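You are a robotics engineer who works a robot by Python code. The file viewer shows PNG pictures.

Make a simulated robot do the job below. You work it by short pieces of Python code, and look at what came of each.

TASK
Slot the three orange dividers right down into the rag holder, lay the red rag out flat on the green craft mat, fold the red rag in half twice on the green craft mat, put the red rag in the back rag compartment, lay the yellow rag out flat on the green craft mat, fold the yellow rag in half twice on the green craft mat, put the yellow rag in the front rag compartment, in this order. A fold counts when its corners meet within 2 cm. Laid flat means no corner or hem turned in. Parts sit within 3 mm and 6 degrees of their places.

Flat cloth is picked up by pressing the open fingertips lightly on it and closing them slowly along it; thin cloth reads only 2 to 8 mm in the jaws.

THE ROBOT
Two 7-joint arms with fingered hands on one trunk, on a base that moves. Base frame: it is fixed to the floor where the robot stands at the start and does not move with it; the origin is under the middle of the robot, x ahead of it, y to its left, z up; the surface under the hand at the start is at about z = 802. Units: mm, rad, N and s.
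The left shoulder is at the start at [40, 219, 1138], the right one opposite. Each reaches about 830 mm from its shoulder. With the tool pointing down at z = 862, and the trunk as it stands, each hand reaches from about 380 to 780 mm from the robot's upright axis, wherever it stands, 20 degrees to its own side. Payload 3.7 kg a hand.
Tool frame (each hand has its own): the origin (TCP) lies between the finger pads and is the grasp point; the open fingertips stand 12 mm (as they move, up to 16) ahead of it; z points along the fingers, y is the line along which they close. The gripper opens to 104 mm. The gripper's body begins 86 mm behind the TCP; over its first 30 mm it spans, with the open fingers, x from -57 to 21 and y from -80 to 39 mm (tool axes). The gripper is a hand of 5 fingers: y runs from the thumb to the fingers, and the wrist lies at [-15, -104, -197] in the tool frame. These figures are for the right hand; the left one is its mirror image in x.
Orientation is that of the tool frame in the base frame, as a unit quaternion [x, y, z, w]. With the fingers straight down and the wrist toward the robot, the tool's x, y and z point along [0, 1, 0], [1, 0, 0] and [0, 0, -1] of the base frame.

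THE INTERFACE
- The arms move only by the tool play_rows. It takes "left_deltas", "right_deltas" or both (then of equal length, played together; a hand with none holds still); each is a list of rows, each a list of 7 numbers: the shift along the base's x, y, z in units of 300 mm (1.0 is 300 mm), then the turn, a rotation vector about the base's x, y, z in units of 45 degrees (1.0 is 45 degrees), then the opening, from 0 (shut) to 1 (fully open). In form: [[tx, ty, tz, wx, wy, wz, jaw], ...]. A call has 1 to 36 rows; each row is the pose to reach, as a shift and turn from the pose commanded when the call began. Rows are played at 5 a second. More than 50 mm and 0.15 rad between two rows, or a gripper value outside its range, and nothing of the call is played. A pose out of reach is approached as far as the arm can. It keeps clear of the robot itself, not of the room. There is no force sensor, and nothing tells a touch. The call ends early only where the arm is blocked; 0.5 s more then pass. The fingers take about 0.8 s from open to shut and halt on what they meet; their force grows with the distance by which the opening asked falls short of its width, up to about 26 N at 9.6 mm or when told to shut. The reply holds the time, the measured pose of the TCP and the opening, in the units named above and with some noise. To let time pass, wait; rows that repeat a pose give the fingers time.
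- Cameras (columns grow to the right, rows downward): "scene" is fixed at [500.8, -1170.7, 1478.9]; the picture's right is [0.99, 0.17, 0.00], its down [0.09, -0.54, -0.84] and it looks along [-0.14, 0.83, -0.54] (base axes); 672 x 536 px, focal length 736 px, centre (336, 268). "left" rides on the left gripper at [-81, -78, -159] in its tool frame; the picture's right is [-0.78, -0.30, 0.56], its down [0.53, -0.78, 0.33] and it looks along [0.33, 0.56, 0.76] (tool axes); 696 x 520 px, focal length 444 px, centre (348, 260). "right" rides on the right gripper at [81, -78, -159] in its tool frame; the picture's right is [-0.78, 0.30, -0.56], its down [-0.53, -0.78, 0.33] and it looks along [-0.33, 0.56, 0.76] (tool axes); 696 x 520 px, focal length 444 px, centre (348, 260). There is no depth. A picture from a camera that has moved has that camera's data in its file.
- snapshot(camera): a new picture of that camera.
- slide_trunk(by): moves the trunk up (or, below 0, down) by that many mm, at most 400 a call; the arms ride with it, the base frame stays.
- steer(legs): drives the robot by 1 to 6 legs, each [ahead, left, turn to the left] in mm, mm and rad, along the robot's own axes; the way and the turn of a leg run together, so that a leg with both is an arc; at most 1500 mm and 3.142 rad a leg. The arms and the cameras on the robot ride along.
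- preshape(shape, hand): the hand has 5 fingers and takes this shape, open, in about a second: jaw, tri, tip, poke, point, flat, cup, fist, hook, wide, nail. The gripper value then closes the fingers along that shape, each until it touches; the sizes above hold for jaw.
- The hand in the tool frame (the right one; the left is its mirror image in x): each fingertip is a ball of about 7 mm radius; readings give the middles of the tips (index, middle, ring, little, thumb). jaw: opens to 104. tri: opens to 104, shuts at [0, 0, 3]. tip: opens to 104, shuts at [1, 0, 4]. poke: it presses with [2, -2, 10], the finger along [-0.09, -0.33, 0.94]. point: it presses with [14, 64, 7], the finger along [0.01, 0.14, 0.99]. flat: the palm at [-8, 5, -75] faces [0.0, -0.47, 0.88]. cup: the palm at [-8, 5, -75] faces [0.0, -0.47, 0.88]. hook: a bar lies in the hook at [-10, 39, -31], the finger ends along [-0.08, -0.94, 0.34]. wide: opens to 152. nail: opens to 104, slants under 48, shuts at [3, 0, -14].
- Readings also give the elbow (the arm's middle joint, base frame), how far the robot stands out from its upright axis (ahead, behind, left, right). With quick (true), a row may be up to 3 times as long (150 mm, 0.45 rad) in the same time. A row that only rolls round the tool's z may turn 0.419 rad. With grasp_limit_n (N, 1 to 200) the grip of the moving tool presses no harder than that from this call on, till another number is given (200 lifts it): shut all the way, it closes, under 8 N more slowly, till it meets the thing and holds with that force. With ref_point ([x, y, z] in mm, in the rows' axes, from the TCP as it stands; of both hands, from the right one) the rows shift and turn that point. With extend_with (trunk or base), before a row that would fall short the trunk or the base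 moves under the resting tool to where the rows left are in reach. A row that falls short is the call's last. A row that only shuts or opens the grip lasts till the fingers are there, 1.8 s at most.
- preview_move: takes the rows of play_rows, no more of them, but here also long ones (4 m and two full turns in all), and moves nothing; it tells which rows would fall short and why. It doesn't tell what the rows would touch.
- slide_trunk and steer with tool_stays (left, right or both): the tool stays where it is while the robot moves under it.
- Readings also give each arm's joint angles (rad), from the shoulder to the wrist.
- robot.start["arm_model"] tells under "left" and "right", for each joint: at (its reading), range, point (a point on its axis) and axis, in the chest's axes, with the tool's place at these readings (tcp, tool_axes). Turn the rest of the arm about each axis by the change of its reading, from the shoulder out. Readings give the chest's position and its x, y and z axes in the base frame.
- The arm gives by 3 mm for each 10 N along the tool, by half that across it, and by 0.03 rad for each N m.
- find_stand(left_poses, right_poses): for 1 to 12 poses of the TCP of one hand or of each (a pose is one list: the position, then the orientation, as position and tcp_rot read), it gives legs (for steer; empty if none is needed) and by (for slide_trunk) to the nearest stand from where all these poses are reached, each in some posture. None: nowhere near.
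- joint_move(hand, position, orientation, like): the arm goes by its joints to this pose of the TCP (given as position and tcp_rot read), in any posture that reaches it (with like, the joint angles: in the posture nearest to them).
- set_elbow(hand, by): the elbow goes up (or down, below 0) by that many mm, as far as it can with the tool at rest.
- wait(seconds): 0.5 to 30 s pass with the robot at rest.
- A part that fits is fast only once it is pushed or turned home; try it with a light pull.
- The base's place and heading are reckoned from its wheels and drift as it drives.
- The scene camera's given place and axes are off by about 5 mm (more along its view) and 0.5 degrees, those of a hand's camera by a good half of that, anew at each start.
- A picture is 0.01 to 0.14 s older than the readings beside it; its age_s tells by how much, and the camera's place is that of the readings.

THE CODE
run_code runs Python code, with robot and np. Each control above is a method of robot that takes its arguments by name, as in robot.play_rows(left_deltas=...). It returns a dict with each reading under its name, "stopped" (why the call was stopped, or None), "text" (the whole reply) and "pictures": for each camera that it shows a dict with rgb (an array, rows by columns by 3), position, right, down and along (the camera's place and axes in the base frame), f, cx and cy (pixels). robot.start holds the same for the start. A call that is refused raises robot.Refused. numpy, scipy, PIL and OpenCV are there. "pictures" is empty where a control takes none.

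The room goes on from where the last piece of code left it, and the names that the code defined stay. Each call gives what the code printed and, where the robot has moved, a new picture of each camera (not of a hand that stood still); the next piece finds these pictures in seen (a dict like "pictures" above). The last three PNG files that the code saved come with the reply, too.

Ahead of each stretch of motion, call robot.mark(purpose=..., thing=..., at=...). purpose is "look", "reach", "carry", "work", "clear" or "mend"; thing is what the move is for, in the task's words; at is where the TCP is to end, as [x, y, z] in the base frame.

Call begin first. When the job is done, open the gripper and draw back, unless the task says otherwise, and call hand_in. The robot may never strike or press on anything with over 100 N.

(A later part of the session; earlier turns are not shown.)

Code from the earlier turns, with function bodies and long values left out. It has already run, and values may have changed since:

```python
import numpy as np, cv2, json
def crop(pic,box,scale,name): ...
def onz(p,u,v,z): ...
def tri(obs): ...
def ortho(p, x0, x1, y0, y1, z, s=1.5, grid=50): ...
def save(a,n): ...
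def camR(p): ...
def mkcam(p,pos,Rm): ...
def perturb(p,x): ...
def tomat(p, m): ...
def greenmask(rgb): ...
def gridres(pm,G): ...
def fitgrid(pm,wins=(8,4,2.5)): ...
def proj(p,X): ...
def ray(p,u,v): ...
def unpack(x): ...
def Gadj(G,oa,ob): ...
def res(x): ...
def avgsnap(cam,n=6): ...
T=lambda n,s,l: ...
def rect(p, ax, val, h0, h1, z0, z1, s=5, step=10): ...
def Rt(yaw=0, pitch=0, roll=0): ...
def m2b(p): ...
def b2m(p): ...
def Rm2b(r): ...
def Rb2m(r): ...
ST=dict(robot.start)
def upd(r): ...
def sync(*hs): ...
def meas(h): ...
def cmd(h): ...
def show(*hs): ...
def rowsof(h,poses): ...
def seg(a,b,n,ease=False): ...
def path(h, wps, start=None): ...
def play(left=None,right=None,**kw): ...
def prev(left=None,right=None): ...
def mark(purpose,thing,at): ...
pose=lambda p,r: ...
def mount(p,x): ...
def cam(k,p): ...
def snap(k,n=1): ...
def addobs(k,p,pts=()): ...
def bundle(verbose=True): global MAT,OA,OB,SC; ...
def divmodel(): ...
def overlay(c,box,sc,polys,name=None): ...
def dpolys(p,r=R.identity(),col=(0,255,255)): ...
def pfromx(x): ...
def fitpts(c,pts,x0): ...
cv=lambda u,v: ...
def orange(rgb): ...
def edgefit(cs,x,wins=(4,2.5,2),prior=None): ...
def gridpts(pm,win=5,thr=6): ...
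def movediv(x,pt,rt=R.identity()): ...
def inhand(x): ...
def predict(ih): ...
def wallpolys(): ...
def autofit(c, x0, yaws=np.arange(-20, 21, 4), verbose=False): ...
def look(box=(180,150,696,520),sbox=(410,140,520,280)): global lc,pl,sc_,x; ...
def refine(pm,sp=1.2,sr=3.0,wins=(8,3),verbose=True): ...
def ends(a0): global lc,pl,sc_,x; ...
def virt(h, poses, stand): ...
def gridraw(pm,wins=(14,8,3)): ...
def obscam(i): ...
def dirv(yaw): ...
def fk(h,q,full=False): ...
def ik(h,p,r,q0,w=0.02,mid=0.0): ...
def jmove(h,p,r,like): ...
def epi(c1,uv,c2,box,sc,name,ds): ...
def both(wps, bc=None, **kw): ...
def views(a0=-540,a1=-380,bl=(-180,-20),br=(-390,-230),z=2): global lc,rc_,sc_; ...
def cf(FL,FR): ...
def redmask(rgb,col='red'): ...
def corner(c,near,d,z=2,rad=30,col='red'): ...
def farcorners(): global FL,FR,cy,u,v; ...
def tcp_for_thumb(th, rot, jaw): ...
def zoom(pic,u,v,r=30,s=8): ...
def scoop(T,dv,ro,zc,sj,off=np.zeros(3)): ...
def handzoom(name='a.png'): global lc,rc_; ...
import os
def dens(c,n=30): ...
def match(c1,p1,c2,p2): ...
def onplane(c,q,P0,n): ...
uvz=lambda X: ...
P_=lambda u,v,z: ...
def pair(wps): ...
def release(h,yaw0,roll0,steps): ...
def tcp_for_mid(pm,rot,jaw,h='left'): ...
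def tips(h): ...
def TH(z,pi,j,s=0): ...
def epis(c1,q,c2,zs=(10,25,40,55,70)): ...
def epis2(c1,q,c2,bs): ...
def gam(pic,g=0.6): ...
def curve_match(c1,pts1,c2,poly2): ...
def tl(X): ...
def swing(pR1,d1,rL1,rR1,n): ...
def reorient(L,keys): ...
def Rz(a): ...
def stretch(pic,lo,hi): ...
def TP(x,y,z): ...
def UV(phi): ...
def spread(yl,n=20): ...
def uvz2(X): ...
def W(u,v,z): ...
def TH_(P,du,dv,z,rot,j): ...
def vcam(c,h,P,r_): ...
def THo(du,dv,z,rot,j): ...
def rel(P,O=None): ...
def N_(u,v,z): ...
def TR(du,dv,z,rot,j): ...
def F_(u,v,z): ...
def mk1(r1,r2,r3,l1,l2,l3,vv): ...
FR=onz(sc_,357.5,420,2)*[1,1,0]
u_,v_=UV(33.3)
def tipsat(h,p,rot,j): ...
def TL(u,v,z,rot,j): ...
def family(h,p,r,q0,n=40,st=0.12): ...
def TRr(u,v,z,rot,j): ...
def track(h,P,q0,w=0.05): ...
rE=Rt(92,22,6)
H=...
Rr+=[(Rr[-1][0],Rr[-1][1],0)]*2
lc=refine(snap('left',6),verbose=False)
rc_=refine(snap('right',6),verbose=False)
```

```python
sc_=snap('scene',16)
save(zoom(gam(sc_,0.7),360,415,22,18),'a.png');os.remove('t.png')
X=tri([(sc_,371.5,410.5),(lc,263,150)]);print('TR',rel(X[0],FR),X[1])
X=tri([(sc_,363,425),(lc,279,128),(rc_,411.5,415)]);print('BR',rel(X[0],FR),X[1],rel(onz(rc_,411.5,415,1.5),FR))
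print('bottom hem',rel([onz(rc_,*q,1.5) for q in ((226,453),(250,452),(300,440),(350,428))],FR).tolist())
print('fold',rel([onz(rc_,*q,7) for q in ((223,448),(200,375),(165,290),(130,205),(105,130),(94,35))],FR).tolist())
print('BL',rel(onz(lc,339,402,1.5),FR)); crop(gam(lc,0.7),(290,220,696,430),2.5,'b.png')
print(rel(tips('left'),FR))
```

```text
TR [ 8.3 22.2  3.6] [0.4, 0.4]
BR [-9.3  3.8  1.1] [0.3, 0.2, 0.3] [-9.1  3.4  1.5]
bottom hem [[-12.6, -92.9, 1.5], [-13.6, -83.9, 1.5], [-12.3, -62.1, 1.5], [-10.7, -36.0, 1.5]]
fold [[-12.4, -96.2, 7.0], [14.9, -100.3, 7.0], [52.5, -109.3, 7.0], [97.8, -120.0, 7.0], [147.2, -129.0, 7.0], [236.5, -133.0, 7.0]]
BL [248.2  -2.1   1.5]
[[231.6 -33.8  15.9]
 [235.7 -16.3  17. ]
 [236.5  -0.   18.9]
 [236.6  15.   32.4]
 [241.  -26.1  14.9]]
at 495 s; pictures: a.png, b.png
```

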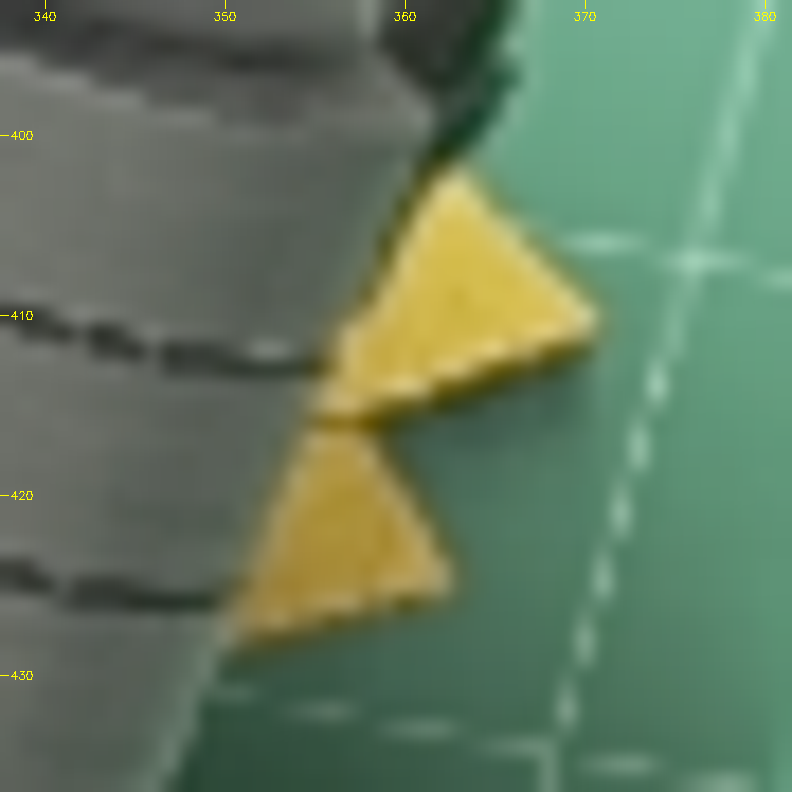

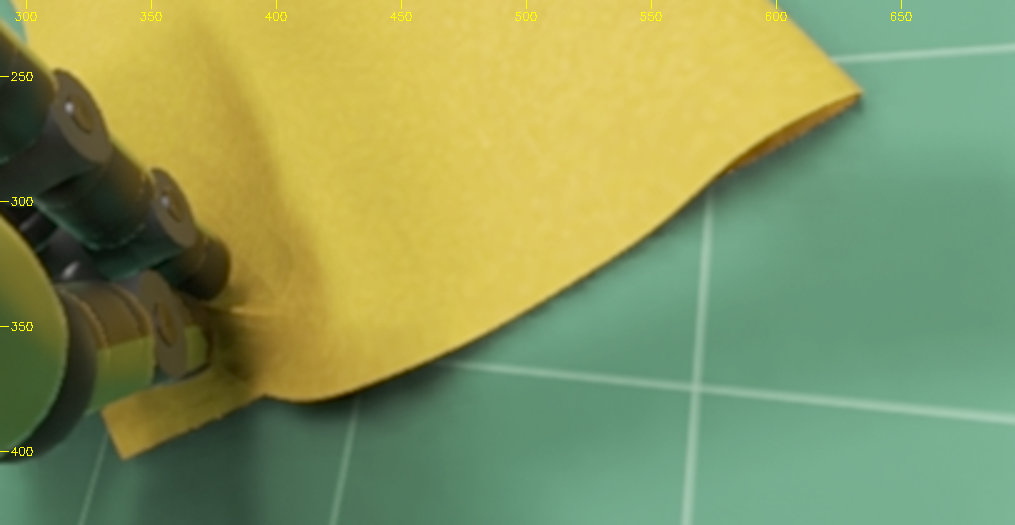

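```python
pL,rL=cmd('left');pR,rR=cmd('right');print(rel(pL,FR),rel(pR,FR))
D=lambda u,v,z:u*u_+v*v_+np.array([0,0,z])
PL,PR=pair([(pL+D(-3,1,18),rL,pR+D(-5,-4,13),rR,0,6),(pL+D(-8,10,14),rL,pR+D(-16,-12,10),rR,0,5),(pL+D(-8,12,1),rL,pR+D(-18,-18,1),rR,0,5)])
t=prev(left=PL,right=PR);print(len(PL),t[:60])
if t.startswith('every'):
    mark('mend','yellow rag',PR[-1][0]);play(left=PL,right=PR);show();print('elbow',b2m(np.array(ST['left_elbow'])))
    lc=refine(snap('left',6),verbose=False);sc_=snap('scene',10);rc_=refine(snap('right',6),verbose=False)
    crop(gam(lc,0.7),(220,0,696,440),2,'a.png');crop(gam(rc_,0.7),(200,240,500,500),3.2,'c.png');crop(gam(sc_,0.8),(200,290,390,460),5,'b.png')
```

```text
[236. -28.  19.] [ 19.  -44.7  24.4]
10 every row is in reach
left fingertips at the last pose, as n
left at [-358.12 -148.72   20.09] err [-1.31  1.12  0.09] rot err deg [0.33 0.13 0.17] gap 0.3 q [0.353, 0.469, -0.325, 1.908, -2.129, 1.307, 2.698] t 497.8
right at [-270.78 -365.77   24.69] err [ 0.4  -0.58 -0.74] rot err deg [-0.18 -0.01  0.42] gap 0.0 q [1.51, 0.419, -2.159, 0.848, -0.08, 1.152, 1.361] t 497.8
elbow [-658.52   96.5    75.89]
at 498 s; pictures: scene, right, left, a.png, c.png, b.png
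```

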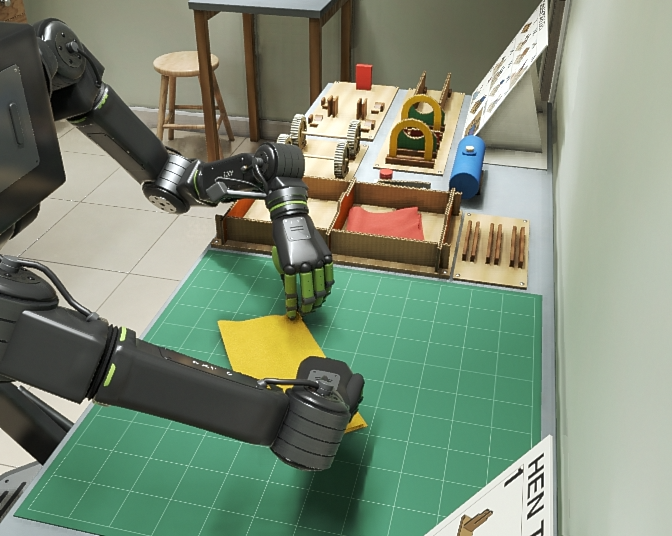

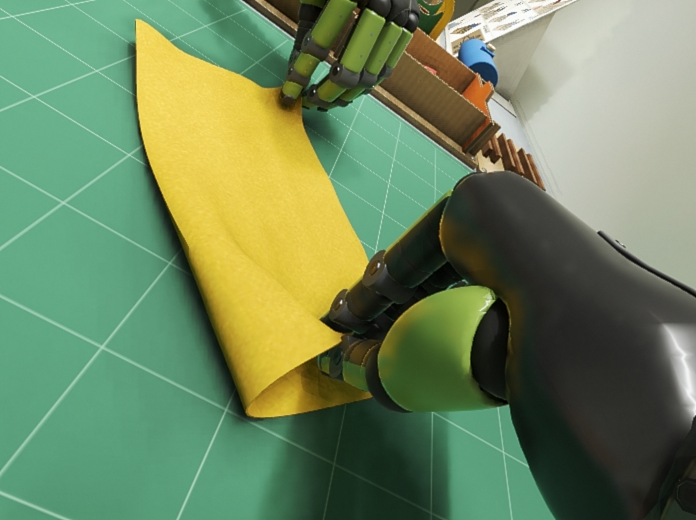

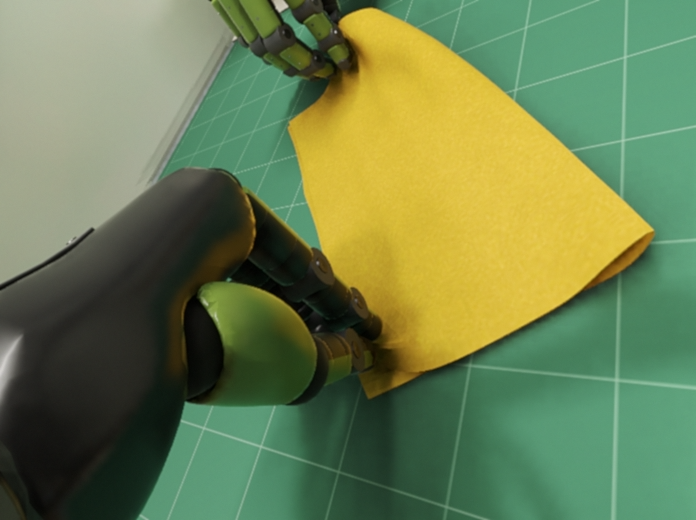

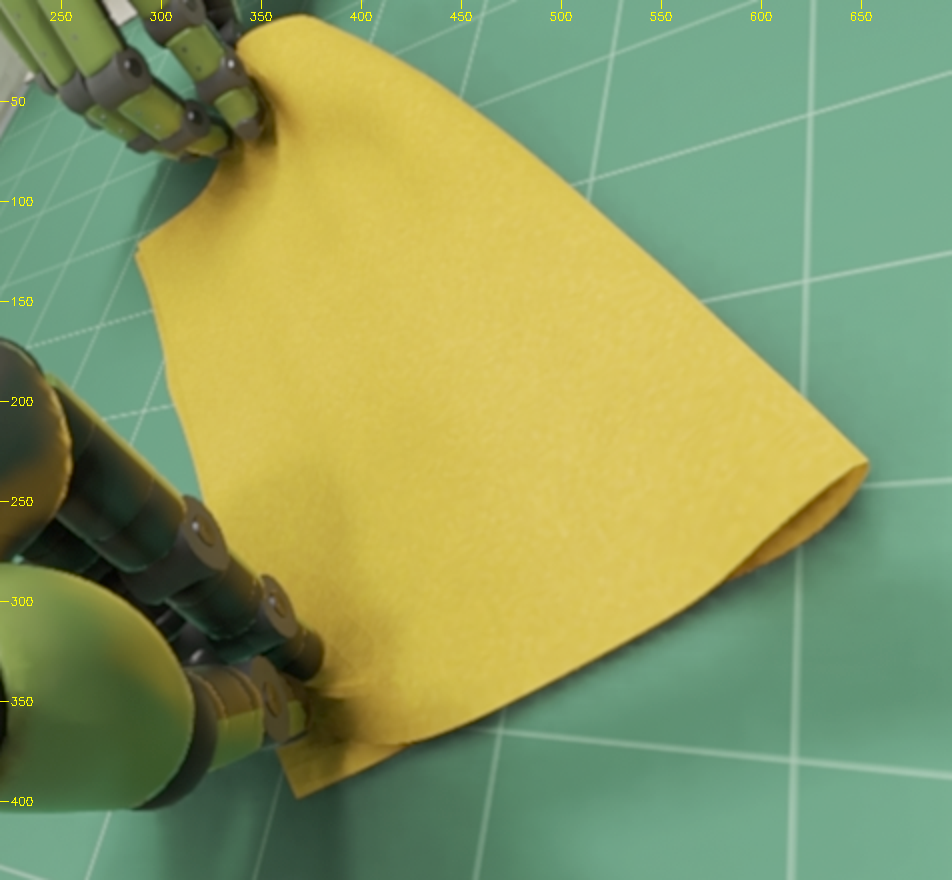

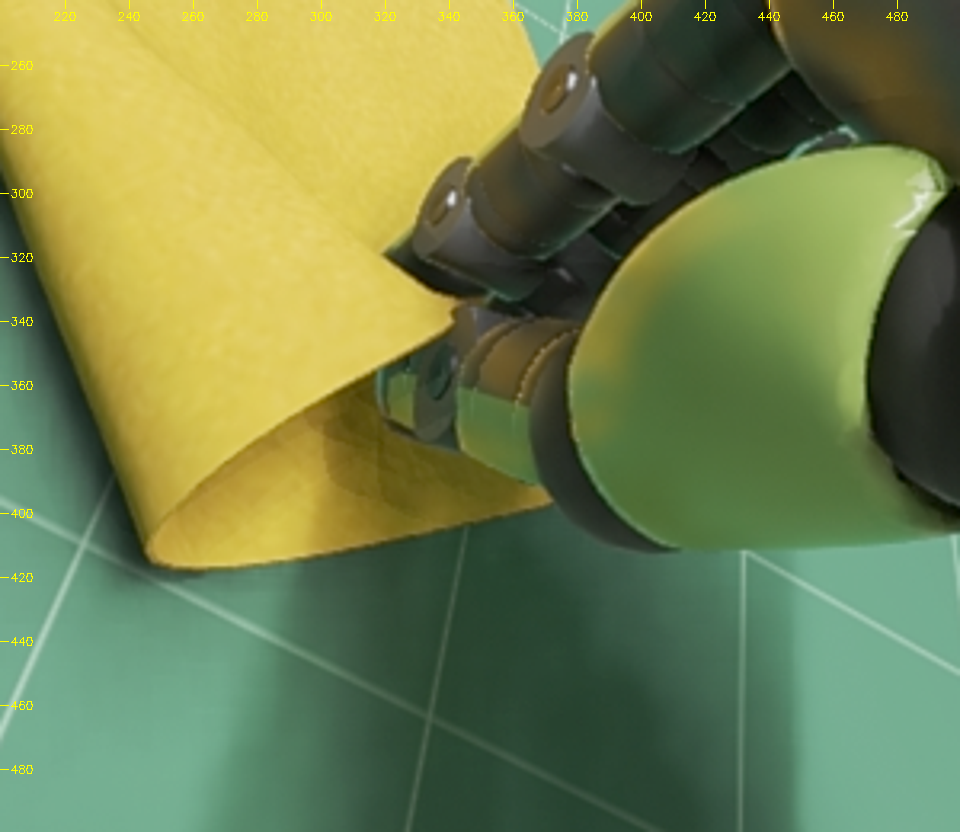

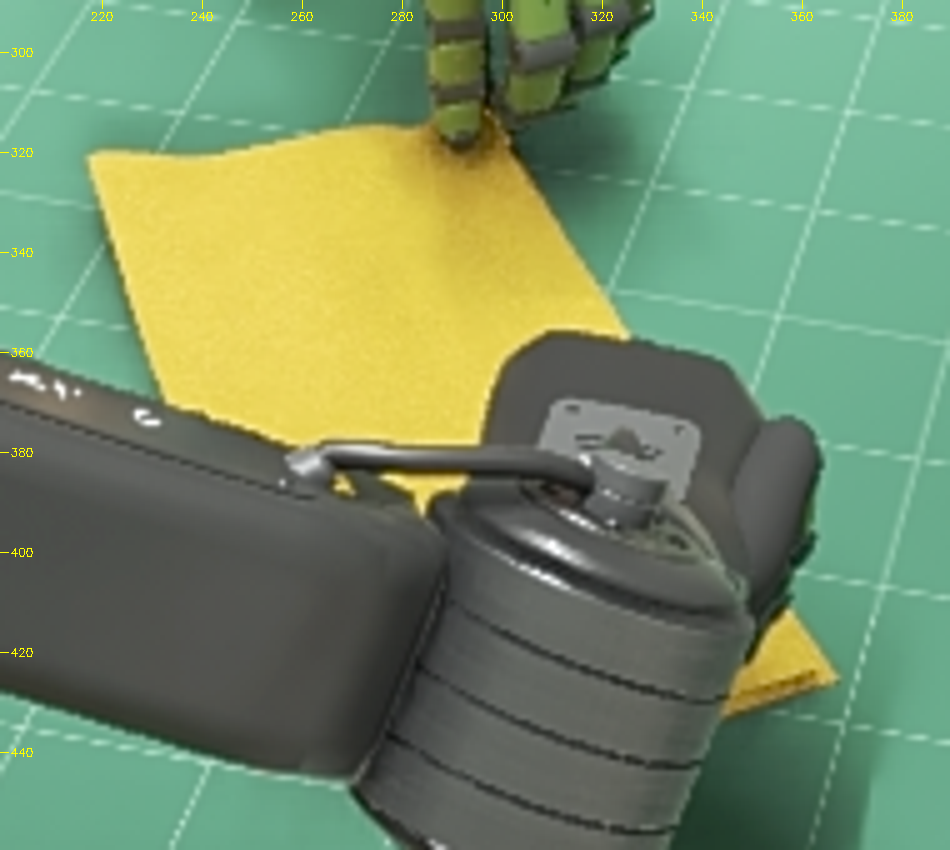

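```python
sc_=snap('scene',16)
print('BL',rel(onz(lc,367.5,398.5,1.5),FR),'BR',rel(onz(sc_,367,426,1.5),FR),'TR',rel(onz(sc_,363,424,3.5),FR))
X=tri([(sc_,217,321),(lc,654,231),(rc_,136,19)]);print('foldL',rel(X[0],FR),X[1])
print(rel(tips('left'),FR),rel(tips('right'),FR))
save(np.hstack([zoom(gam(rc_,0.7),295,105,30,10),zoom(gam(sc_,0.7),295,317,20,15)]),'b.png');os.remove('t.png')
crop(gam(lc,0.7),(310,300,470,420),6,'a.png')
```

```text
BL [245.   -4.1   1.5] BR [-13.4   7.7   1.5] TR [-10.3   3.4   3.5]
foldL [ 247.8 -127.4   14.7] [0.2, 0.1, 0.3]
[[224.5 -22.6  16.2]
 [228.6  -5.2  17.3]
 [229.3  11.1  19.2]
 [229.4  26.1  32.7]
 [233.9 -14.9  15.2]] [[  7.7 -65.7  22.3]
 [ -0.6 -51.7  21.1]
 [-12.6 -38.7  22.4]
 [-23.1 -25.4  33. ]
 [ -4.  -63.8  19.3]]
at 498 s; pictures: b.png, a.png
```

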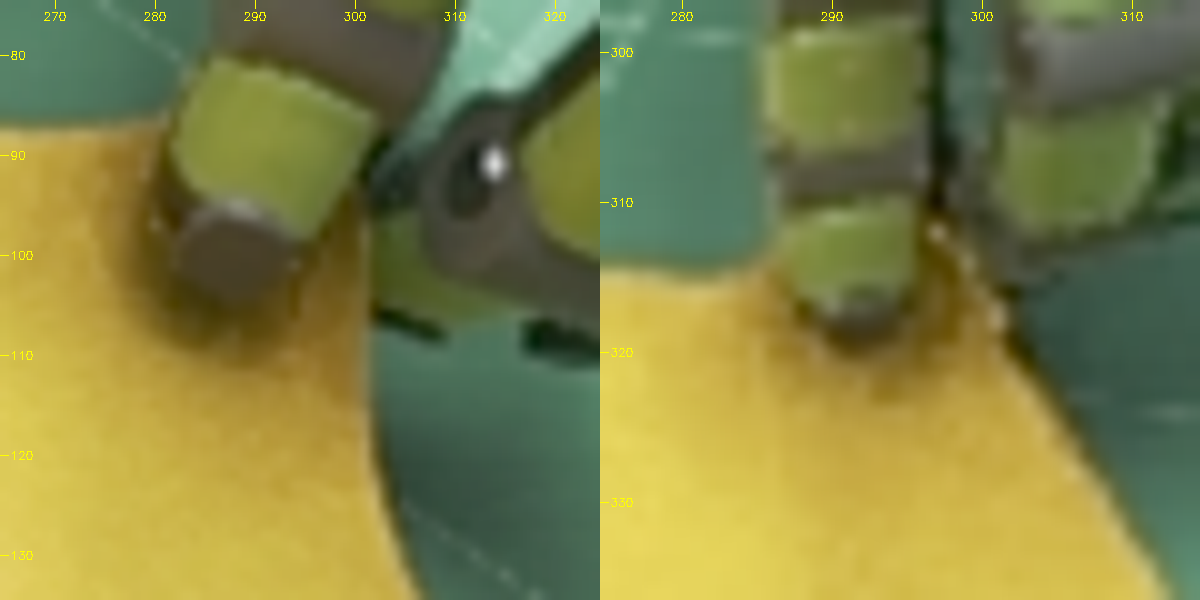

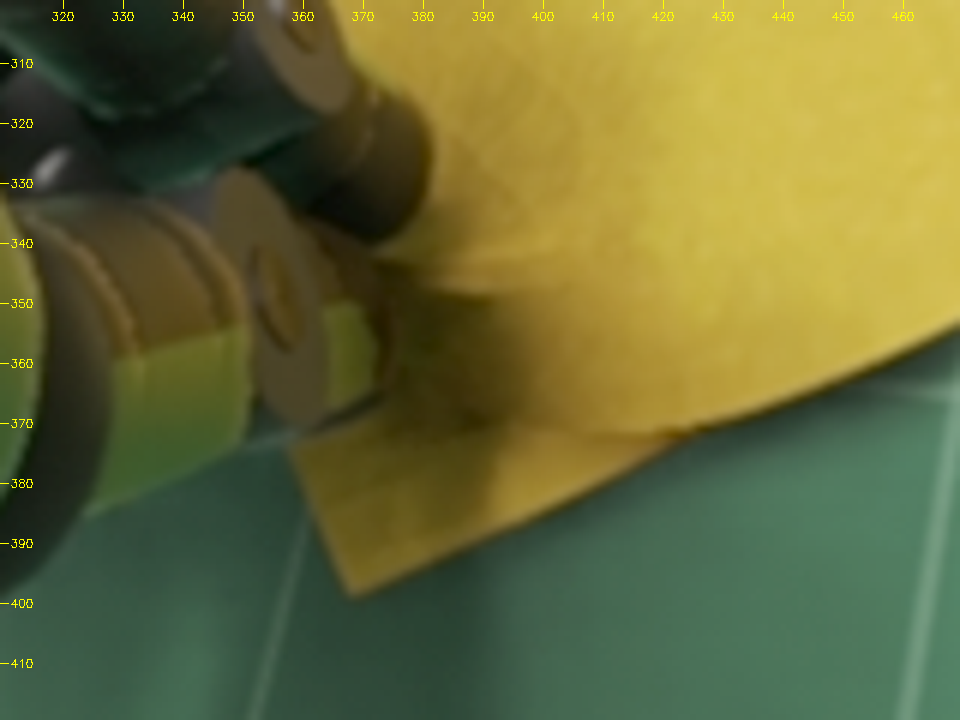

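```python
qn=np.array(ST['left_joint angles'])
for th,rot in (((262,-12,34),Rt(-57,26,-2)),((268,-30,30),Rt(-45,24,-4)),((268,-30,30),Rt(-35,24,-6)),((268,-30,40),Rt(-65,30,0)),((268,-30,40),Rt(-75,30,0))):
    p=tcp_for_thumb(F_(*th),rot,0.3);print(th,rot.as_euler('zyx',degrees=True).round())
    Fm=family('left',p,rot,qn,n=45,st=0.15)
    for q,e in Fm[:28:4]: print('  ',q.round(2),e.round())
```

```text
(262, -12, 34) [-30.  12. 157.]
   [ 1.87  0.88 -2.55  1.96  1.49  0.29  0.01] [-565.  199.  380.]
   [ 1.67  1.01 -2.26  1.96  1.16  0.11  0.23] [-589.  221.  340.]
   [ 1.59  1.04 -2.15  1.96  0.73  0.06  0.63] [-596.  226.  327.]
   [ 1.55  1.05 -2.1   1.96  0.3   0.05  1.04] [-599.  228.  321.]
   [ 1.52  1.06 -2.06  1.96 -0.12  0.05  1.46] [-602.  229.  316.]
   [ 1.48  1.07 -2.01  1.96 -0.55  0.05  1.87] [-604.  231.  311.]
   [ 1.41  1.08 -1.92  1.96 -0.98  0.08  2.28] [-609.  233.  302.]
(268, -30, 30) [-42.  14. 160.]
   [ 0.16  0.69 -0.34  2.11 -2.13  0.88  2.94] [-714.  159.   93.]
   [ 0.08  0.35 -0.06  2.11 -2.19  1.19  2.7 ] [-730.   69.   39.]
   [ 0.1  -0.01  0.17  2.11 -2.32  1.49  2.45] [-724.  -38.   22.]
   [ 0.2  -0.34  0.42  2.11 -2.52  1.74  2.17] [-698. -137.   43.]
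(268, -30, 30) [-51.  16. 161.]
   [ 0.05  0.45 -0.16  2.17 -2.35  1.05  2.98] [-740.   96.   49.]
   [ 0.03  0.08  0.07  2.17 -2.41  1.32  2.67] [-744.  -11.   20.]
   [ 0.1  -0.27  0.31  2.17 -2.54  1.56  2.36] [-725. -118.   32.]
(268, -30, 40) [-22.  12. 152.]
   [ 1.83  0.94 -2.52  1.97  1.1   0.34  0.25] [-578.  211.  370.]
   [ 1.67  1.04 -2.28  1.97  0.72  0.23  0.56] [-597.  227.  339.]
   [ 1.54  1.09 -2.1   1.97  0.3   0.18  0.93] [-609.  234.  319.]
   [ 1.41  1.12 -1.94  1.97 -0.11  0.18  1.31] [-618.  238.  302.]
   [ 1.26  1.13 -1.76  1.97 -0.52  0.2   1.68] [-627.  240.  285.]
   [ 1.05  1.14 -1.5   1.97 -0.89  0.26  2.01] [-640.  241.  261.]
   [ 0.76  1.11 -1.15  1.97 -1.18  0.38  2.23] [-656.  237.  226.]
(268, -30, 40) [-13.   7. 151.]
   [ 1.83  0.9  -2.51  1.86  0.64  0.48  0.67] [-567.  201.  372.]
   [ 1.66  1.   -2.26  1.86  0.25  0.41  0.98] [-586.  219.  339.]
   [ 1.47  1.06 -1.99  1.86 -0.14  0.4   1.3 ] [-602.  229.  309.]
   [ 1.23  1.09 -1.69  1.86 -0.49  0.44  1.6 ] [-617.  234.  278.]
   [ 0.96  1.08 -1.34  1.86 -0.79  0.53  1.83] [-633.  233.  243.]
   [ 0.67  1.02 -0.95  1.86 -1.06  0.66  2.02] [-651.  223.  200.]
   [ 0.41  0.86 -0.57  1.86 -1.3   0.88  2.14] [-670.  195.  145.]
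at 498 s; pictures: none, as the robot has not moved
```

```python
offL=np.array([1.3,-0.8,0.0]);offR=np.array([0.3,0.5,0.6])
pL,rL=cmd('left');thL=rel(pL+rL.apply([0,-8,2.5])-offL,FR);pR,rR=cmd('right');thR=rel(pR+rR.apply([0,-8,2.5])-offR,FR);print(thL,thR)
PL=[TL(u,v,z,Rt(y,p,-2),j) for u,v,z,y,p,j in ((236,-16,13.5,-57,10,.06),(239,-16,12,-57,10,.12),(244,-16,11.5,-57,12,.18),(250,-16,12,-58,15,.24),(255,-16,19,-59,19,.28),(260,-17,29,-61,23,.3),(265,-20,40,-63,27,.3),(268,-24,46,-64,29,.3))]
PR=[TRr(u,v,z,Rt(y,p,6),j) for u,v,z,y,p,j in ((-6,-68,17,92,19,.1),(-7,-68,15,92,20,.2),(-12,-70,13,92,21,.28),(-20,-73,12.5,92,21,.3),(-29,-77,14,92,21,.3),(-35,-81,26,90,20,.3),(-37,-90,44,84,18,.3),(-35,-104,62,77,16,.3))]
t=prev(left=PL,right=PR);print(t[:60])
if t.startswith('every'):
    mark('clear','yellow rag',PR[-1][0]);play(left=PL,right=PR);show();print('elbow',b2m(np.array(ST['left_elbow'])))
    lc=refine(snap('left',6),verbose=False);sc_=snap('scene',10);rc_=refine(snap('right',6),verbose=False)
    crop(gam(lc,0.7),(330,250,530,420),5,'a.png');crop(gam(sc_,0.8),(200,290,390,460),5,'b.png')
```

```text
[236.8 -16.7  16. ] [ -4.9 -66.9  19.9]
every row is in reach
left fingertips at the last pose, as n
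left at [-377.24 -136.99   59.59] err [-1.68  2.02 -0.03] rot err deg [0.43 0.21 0.04] gap 30.9 q [0.197, 0.52, -0.119, 1.944, -1.738, 1.185, 2.384] t 500.6
right at [-281.23 -399.33   74.49] err [-0.77 -3.24  3.  ] rot err deg [-0.38 -0.17  0.22] gap 32.7 q [1.735, 0.656, -2.238, 1.278, -0.127, 0.815, 1.588] t 500.6
elbow [-702.99  113.37   70.99]
at 501 s; pictures: scene, right, left, a.png, b.png
```

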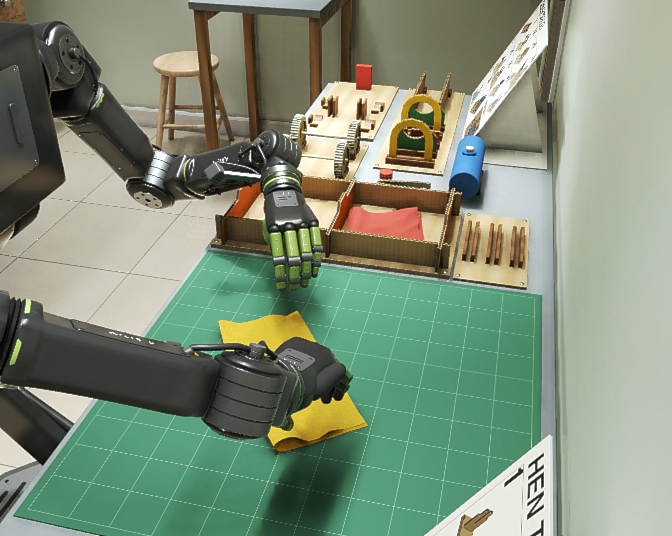

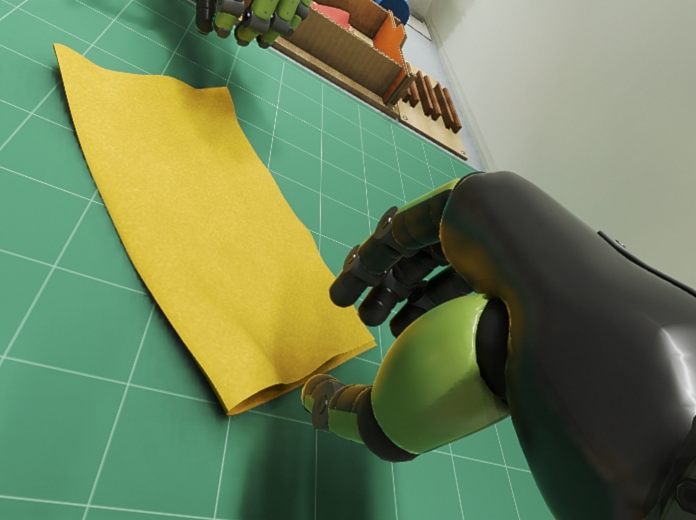

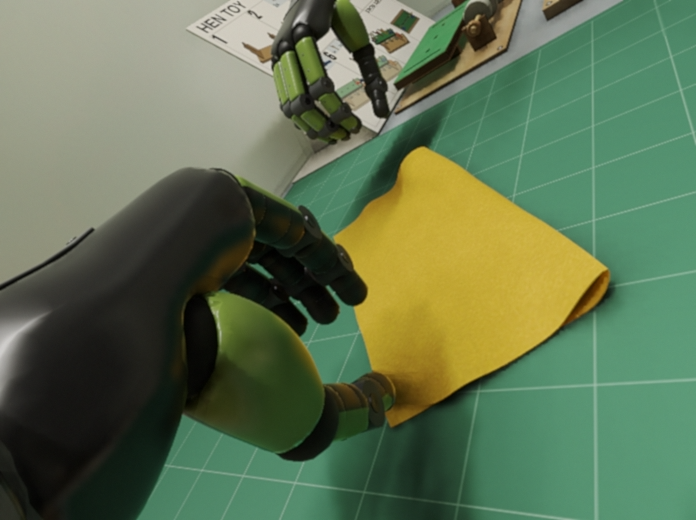

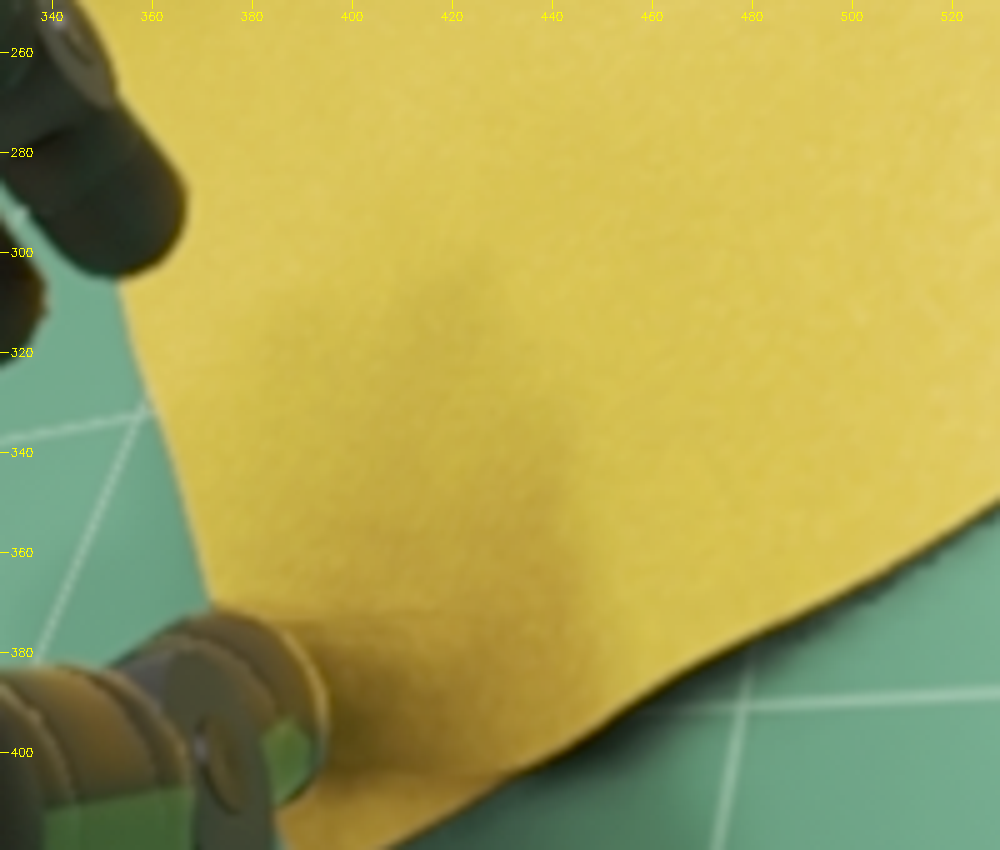

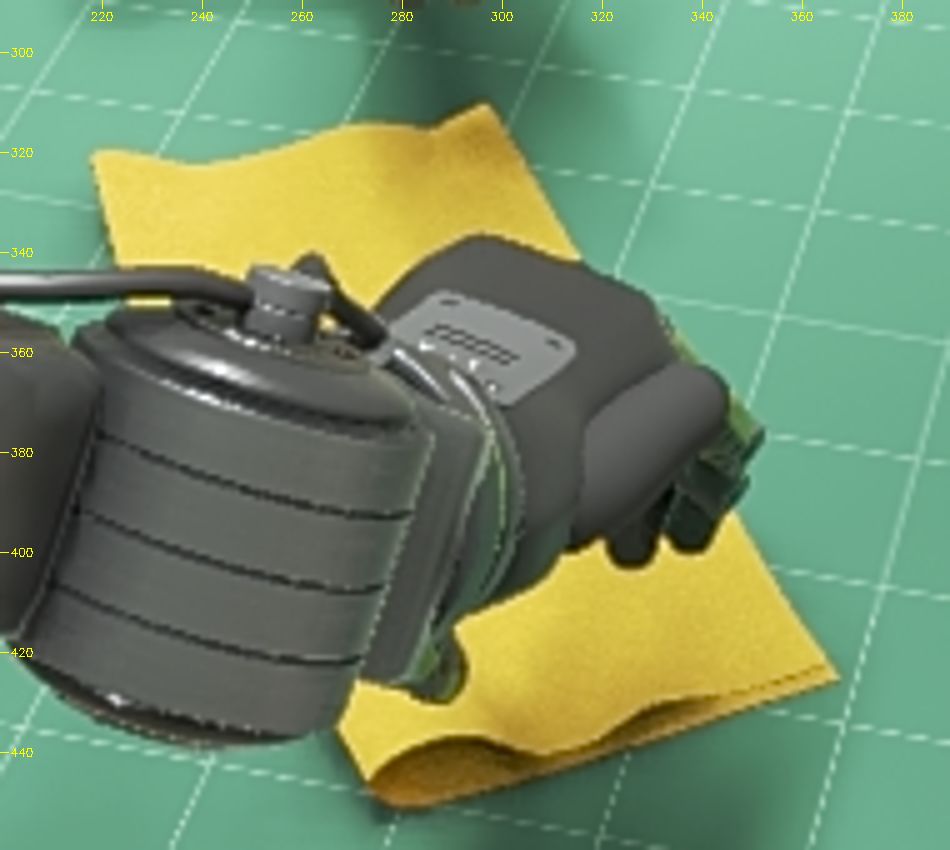

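```python
lc=refine(snap('left',8),verbose=False);sc_=snap('scene',16);rc_=refine(snap('right',8),verbose=False)
A=np.hstack([zoom(gam(lc,0.7),405,405,35,8),zoom(gam(rc_,0.7),220,95,20,14),zoom(gam(lc,0.7),585,295,35,8)])
B=np.hstack([zoom(gam(sc_,0.7),293,316,14,20),zoom(gam(rc_,0.7),362,345,20,14),zoom(gam(rc_,0.7),65,55,20,14)])
os.remove('t.png');save(np.vstack([A,B]),'a.png')
for nm,o in (('TL',[(sc_,296.5,310.5),(rc_,227,87),(lc,390,427)]),('BR',[(sc_,367.5,425.5),(rc_,377,346)]),('foldL',[(sc_,217.5,320.5),(rc_,54,43),(lc,609,269)])):
    X=tri(o);print(nm,X[0],rel(X[0],FR),X[1])
```

```text
TL [-354.7 -128.1    6.4] [245.   -2.3   6.4] [3.1, 6.2, 3.5]
BR [-204.1 -337.4    1.1] [-12.6   8.7   1.1] [0.2, 0.2]
foldL [-460.1 -194.1   15.4] [ 247.7 -126.6   15.4] [0.3, 0.6, 0.3]
at 501 s; pictures: a.png
```

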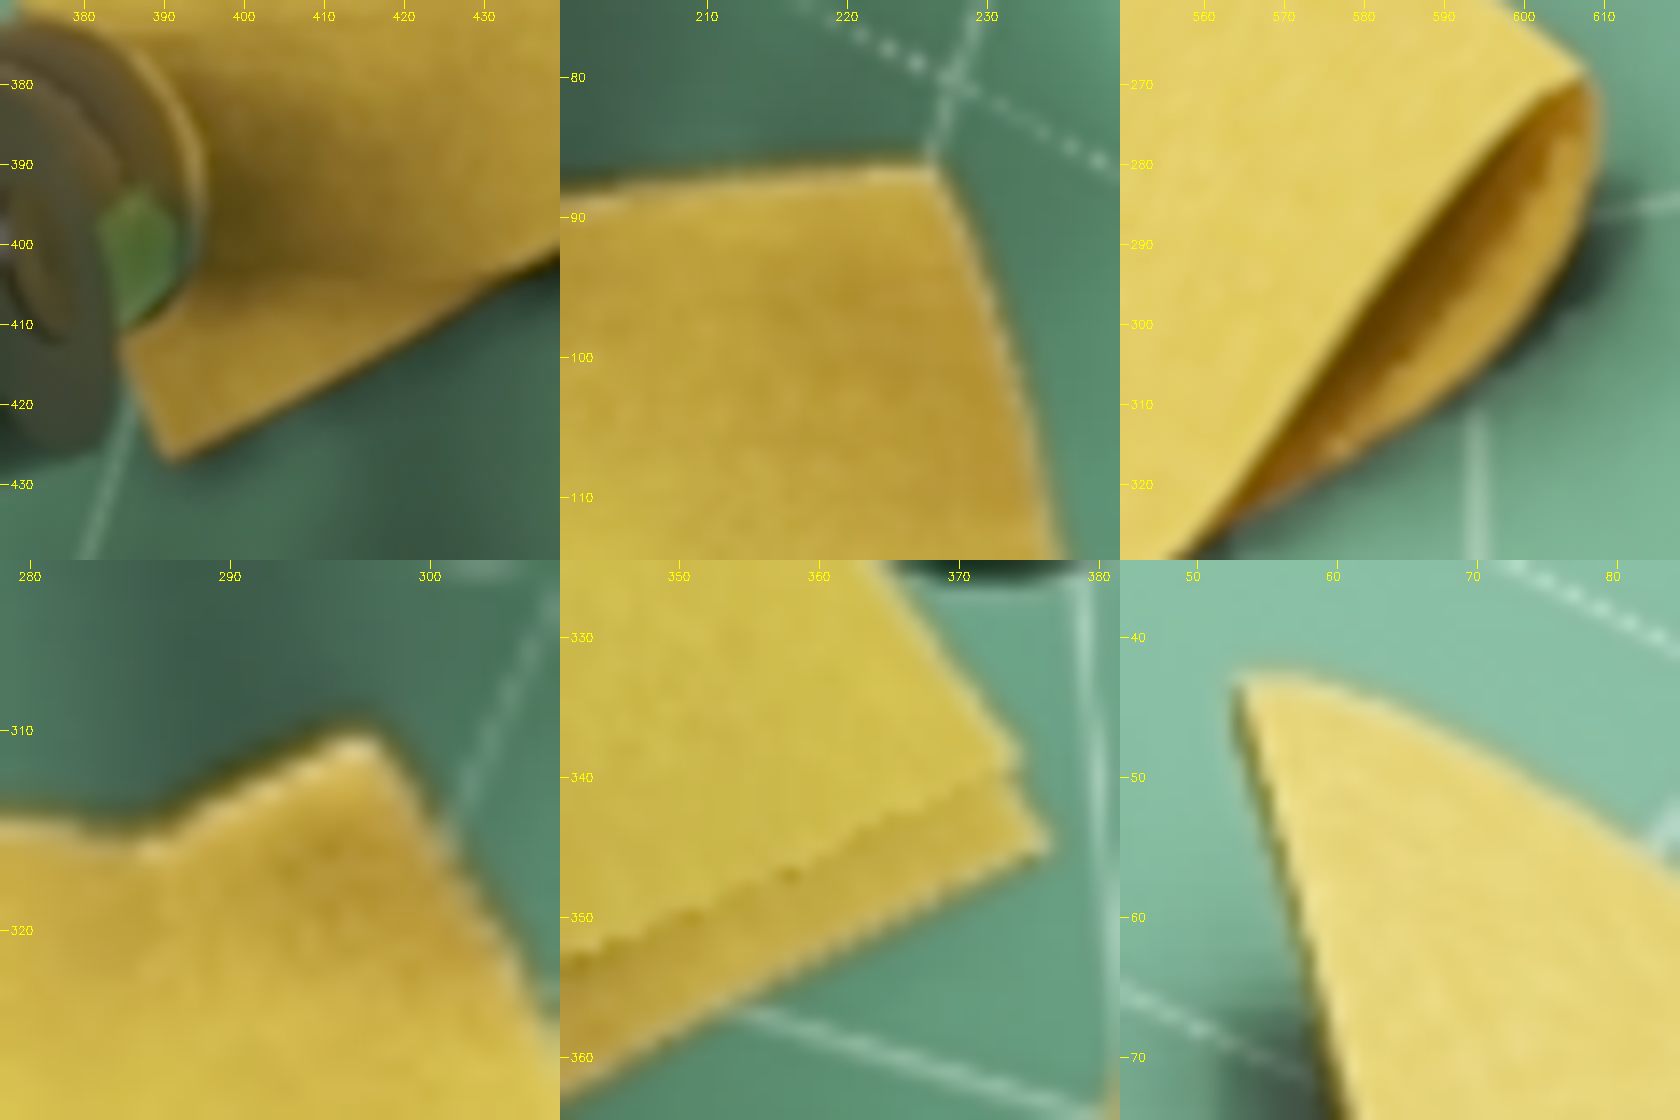

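```python
X=tri([(sc_,296.5,310.5),(rc_,227,87)]);print('ridge',rel(X[0],FR),X[1],proj(lc,X[0]))
print('BL',rel(onz(lc,390.5,427,1.5),FR),'top hem',rel([onz(lc,*q,3.5) for q in ((380,404),(395,404),(415,404),(432,404))],FR).tolist())
print('bottom hem',rel([onz(lc,*q,1.5) for q in ((410,416),(430,405),(565,325),(580,316),(593,306))],FR).tolist())
H=curve_match(lc,[(450,393),(470,381),(500,366),(530,350),(555,330),(575,303),(595,279)],rc_,[(227,87),(200,89),(185,83),(166,75),(135,73),(108,69),(85,58),(65,46),(54,43)]);print('top left hem',rel(H,FR))
for z in (6,10): print('fold',z,rel([onz(rc_,*q,z) for q in ((57,60),(63,85),(72,115),(85,160),(110,215),(150,290),(190,355),(228,413))],FR).tolist())
```

```text
ridge [223.3 -11.8  22.7] [0.1, 0.1] [372.47 366.08]
BL [244.1  -3.6   1.5] top hem [[228.7, -1.7, 3.5], [234.6, -10.1, 3.5], [241.9, -20.5, 3.5], [247.7, -28.7, 3.5]]
bottom hem [[244.8, -15.3, 1.5], [245.6, -26.9, 1.5], [247.8, -99.5, 1.5], [248.0, -107.0, 1.5], [247.0, -114.0, 1.5]]
(450, 393) [-387.4 -145.4    4.2] [176.5  79.4] 0.0
(470, 381) [-397.4 -150.5    5.3] [162.8  74.8] 0.2
(500, 366) [-410.1 -158.9    3.3] [142.5  73.5] 0.0
(530, 350) [-422.9 -167.     2. ] [121.   70.9] 0.2
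(555, 330) [-434.2 -175.2    3.7] [101.7  66. ] 0.0
(575, 303) [-444.6 -183.9    9.3] [82.9 56.8] 0.0
(595, 279) [-454.6 -190.4   14.9] [64.2 45.8] 0.0
top left hem [[ 248.5  -39.1    4.2]
 [ 249.7  -50.3    5.3]
 [ 249.7  -65.5    3.3]
 [ 249.9  -80.7    2. ]
 [ 249.3  -94.6    3.7]
 [ 247.7 -108.1    9.3]
 [ 247.8 -120.    14.9]]
fold 6 [[243.6, -124.1, 6.0], [218.0, -126.7, 6.0], [189.7, -128.5, 6.0], [151.1, -131.3, 6.0], [109.1, -129.7, 6.0], [57.6, -124.9, 6.0], [16.8, -118.6, 6.0], [-17.4, -112.4, 6.0]]
fold 10 [[237.8, -125.9, 10.0], [212.6, -128.4, 10.0], [184.9, -130.2, 10.0], [147.1, -132.9, 10.0], [105.8, -131.4, 10.0], [55.4, -126.7, 10.0], [15.3, -120.6, 10.0], [-18.2, -114.5, 10.0]]
at 501 s; pictures: none, as the robot has not moved
```

```python
mark('reach','yellow rag',cmd('left')[0])
r=upd(robot.set_elbow(hand='left',by=270)); print(r['stopped'],r['text'][:200]); show('left'); print('elbow',b2m(np.array(ST['left_elbow'])))
```

```text
None clock: 503.2
left_position: [280.9, -285.1, 862.6]
left_tcp_rot: [0.952, 0.18, 0.031, 0.246]
left_finger_gap: 30.9
left_shape: jaw
left_fingertips: [[-5.9, 22.5, 3.9], [11.4, 22.4, 3.3], [28.2, 23.3, 
left at [-377.05 -136.78   59.39] err [-1.49  2.24 -0.23] rot err deg [0.34 0.1  0.17] gap 30.9 q [1.335, 1.129, -1.815, 1.944, -0.499, 0.237, 1.724] t 503.2
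elbow [-626.2   233.06  299.89]
at 503 s; pictures: scene
```

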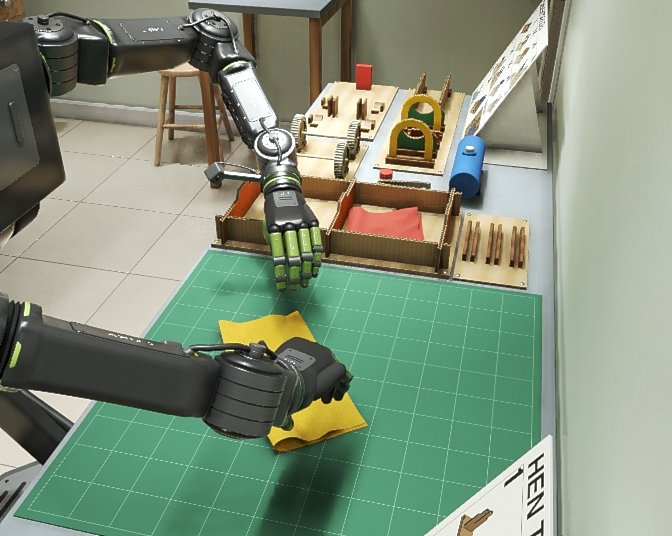

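```python
CF=np.array([-460.1,-194.1,0.]); CO=F_(244,-3.6,0)
G_=lambda s,f,z,O=None:(CO if O is None else O)-s*v_-f*u_+np.array([0,0,z])   # s toward the fold side, f along the fold direction
def trk(h,P,q0,every=3):
    T_=track(h,P,q0)
    for i,(q,e,el) in enumerate(T_):
        if i%every==0 or i==len(T_)-1: print('  ',i,q.round(2),round(e,1),el.round())
    return T_[-1][0]
rF=Rt(-5,22,0); dF=dirv(-5); nF=dirv(-95)
SR=scoop(CF+5*nF,dF,rF,8,((-14,0.25),(-9,0.22),(-4,0.17),(0,0.12),(3,0.07),(5.5,0.02)),np.zeros(3))
PR=path('right',[(np.array([-400,-330,85.]),Rt(35,18,4),0.28,40),(SR[0][0]+[-8,-6,22],rF,0.25,35),(*SR[-1],20),(G_(92,28,94),rF,0,40),(G_(130,-8,118),Rt(-19,6,14),0,40),(G_(134,120,80),Rt(-32,-10,18),0,50),(G_(128,235,25),Rt(-43,-23,18),0,50)])
print('right');trk('right',PR,ST['right_joint angles'],2);print(prev(right=PR)[:300])
PL=path('left',[(*TH_(CO,12,-48,10,Rt(-38,22,-10),0.3),20),(*TH_(CO,-14,-17,8.5,Rt(-60,22,-6),0.3),20),(G_(18,0,68),Rt(-55,14,-8),0,40),(G_(22,-8,116),Rt(-55,6,-10),0,40),(G_(22,120,80),Rt(-65,-5,-10),0,50),(G_(18,240,23),Rt(-63,-13,-8),0,50)])
print('left');trk('left',PL,ST['left_joint angles'],1);print(prev(left=PL)[:300])
```

```text
right
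   0 [ 1.77  0.74 -2.25  1.49 -0.16  0.58  1.68] 0.0 [-538. -678.  375.]
   2 [ 1.91  0.8  -2.39  1.88 -0.12  0.1   1.8 ] 0.0 [-559. -694.  402.]
   4 [ 1.96  0.78 -2.44  2.18 -0.01 -0.41  1.86] 0.0 [-558. -690.  414.]
   6 [ 1.85  0.62 -2.35  2.36  0.08 -0.96  1.98] 0.0 [-521. -649.  398.]
   8 [ 1.67  0.31 -2.21  2.35  0.23 -1.48  2.13] 0.0 [-474. -560.  357.]
   10 [ 1.5   0.03 -2.08  2.2   0.4  -1.87  2.26] 0.0 [-464. -469.  304.]
   12 [ 1.41 -0.1  -2.07  2.04  0.45 -1.96  2.31] 0.0 [-471. -428.  277.]
   14 [ 1.45 -0.08 -2.04  2.03  0.47 -1.92  2.27] 0.0 [-468. -436.  291.]
   16 [ 1.56 -0.02 -1.92  2.07  0.56 -1.9   2.18] 0.0 [-463. -453.  327.]
   18 [ 1.51  0.02 -1.78  2.13  0.65 -1.95  2.28] 0.0 [-463. -463.  314.]
   20 [ 1.45  0.04 -1.65  2.18  0.74 -1.99  2.39] 0.0 [-464. -470.  298.]
   22 [ 1.39  0.39 -1.6   2.21  0.77 -1.77  2.34] 0.0 [-484. -578.  282.]
   24 [ 1.32  0.64 -1.55  2.1   0.84 -1.53  2.22] 0.0 [-524. -652.  272.]
   26 [ 1.25  0.78 -1.51  1.88  0.98 -1.32  2.06] 0.0 [-553. -685.  265.]
every row is in reach
right fingertips at the last pose, as now bent (base frame): [[324.0, -559.0, 819.0], [310.0, -568.0, 814.0], [297.0, -579.0, 812.0], [288.0, -595.0, 818.0], [290.0, -531.0, 835.0]]
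left
   0 [ 1.4   1.09 -1.94  1.99 -0.48  0.08  1.79] 0.0 [-614.  235.  302.]
   1 [ 1.47  1.06 -2.05  2.03 -0.42 -0.08  1.81] 0.0 [-604.  230.  309.]
   2 [ 1.5   1.02 -2.12  2.07 -0.34 -0.23  1.82] 0.0 [-594.  224.  312.]
   3 [ 1.5   0.98 -2.15  2.1  -0.26 -0.37  1.83] 0.0 [-584.  216.  311.]
   4 [ 1.51  0.95 -2.14  2.01 -0.29 -0.2   1.82] 0.0 [-577.  211.  314.]
   5 [ 1.51  0.92 -2.11  1.91 -0.32 -0.03  1.79] 0.0 [-569.  204.  313.]
   6 [ 1.49  0.88 -2.06  1.8  -0.34  0.13  1.75] 0.0 [-560.  196.  310.]
   7 [ 1.74  0.88 -2.29  1.89 -0.3   0.1   1.86] 0.0 [-560.  196.  359.]
   8 [ 1.97  0.85 -2.48  1.96 -0.25  0.09  1.96] 0.0 [-565.  191.  407.]
   9 [ 2.12  0.78 -2.57  1.98 -0.35  0.15  2.19] 0.0 [-566.  178.  442.]
   10 [ 2.2   0.76 -2.57  1.97 -0.56  0.26  2.49] 0.0 [-572.  173.  463.]
   11 [ 2.1   0.59 -2.48  1.82 -0.53  0.32  2.51] 0.0 [-533.  129.  460.]
   12 [ 2.02  0.43 -2.42  1.64 -0.5   0.42  2.51] 0.0 [-503.   83.  449.]
   13 [ 1.93  0.28 -2.37  1.41 -0.47  0.56  2.5 ] 0.0 [-480.   34.  431.]
   14 [ 1.84  0.13 -2.37  1.2  -0.46  0.63  2.53] 0.0 [-467.  -13.  408.]
   15 [ 1.74 -0.03 -2.37  0.92 -0.45  0.74  2.54] 0.0 [-461.  -63.  375.]
   16 [ 1.55 -0.24 -2.38  0.44 -0.45  0.96  2.5 ] 0.0 [-472. -129.  316.]
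every row is in reach
left fingertips at the last pose, as now bent (base frame): [[405.0, -520.0, 818.0], [420.0, -512.0, 816.0], [437.0, -506.0, 817.0], [453.0, -504.0, 826.0], [393.0, -476.0, 829.0]]
at 503 s; pictures: scene
```

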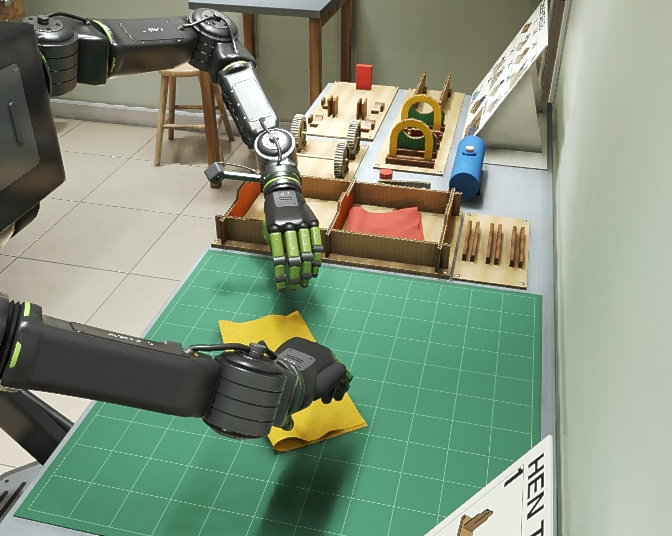

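```python
rF=Rt(-3,22,0); dF=dirv(-3); nF=dirv(-93); offR=np.array([1.8,0,0.3])
SR=scoop(CF+5*nF,dF,rF,8,((-14,0.25),(-9,0.22),(-4,0.17),(0,0.12),(3,0.07),(5.5,0.02)),offR)
PR=path('right',[(np.array([-385,-335,78.]),Rt(38,18,4),0.28,40),(SR[0][0]+[-4,-34,30],Rt(4,21,1),0.25,35),(SR[0][0]+[-6,-2,8],rF,0.25,16)])
t=prev(right=PR+SR);print(len(PR),t[:100])
if t.startswith('every'):
    mark('reach','yellow rag',SR[-1][0]);play(right=PR);show('right')
    lc=refine(snap('left',6),verbose=False);sc_=snap('scene',10);rc_=refine(snap('right',6),verbose=False)
    crop(gam(rc_,0.7),(100,130,420,450),3,'a.png');crop(gam(lc,0.8),(500,170,696,380),4,'b.png')
    print(rel(tips('right'),FR),proj(rc_,CO))
```

```text
14 every row is in reach
right fingertips at the last pose, as now bent (base frame): [[230.0, -341.0, 
right at [-462.98 -203.4    27.39] err [-2.94 -2.07  0.91] rot err deg [0.04 0.61 0.22] gap 28.4 q [1.29, -0.037, -1.993, 2.072, 0.302, -2.005, 2.15] t 507.0
[[ 235.  -114.6   30.5]
 [ 220.7 -124.9   30.9]
 [ 206.9 -135.9   34.8]
 [ 196.9 -146.6   47.4]
 [ 252.6 -149.5   17.7]] [222.3  174.56]
at 507 s; pictures: scene, right, a.png, b.png
```

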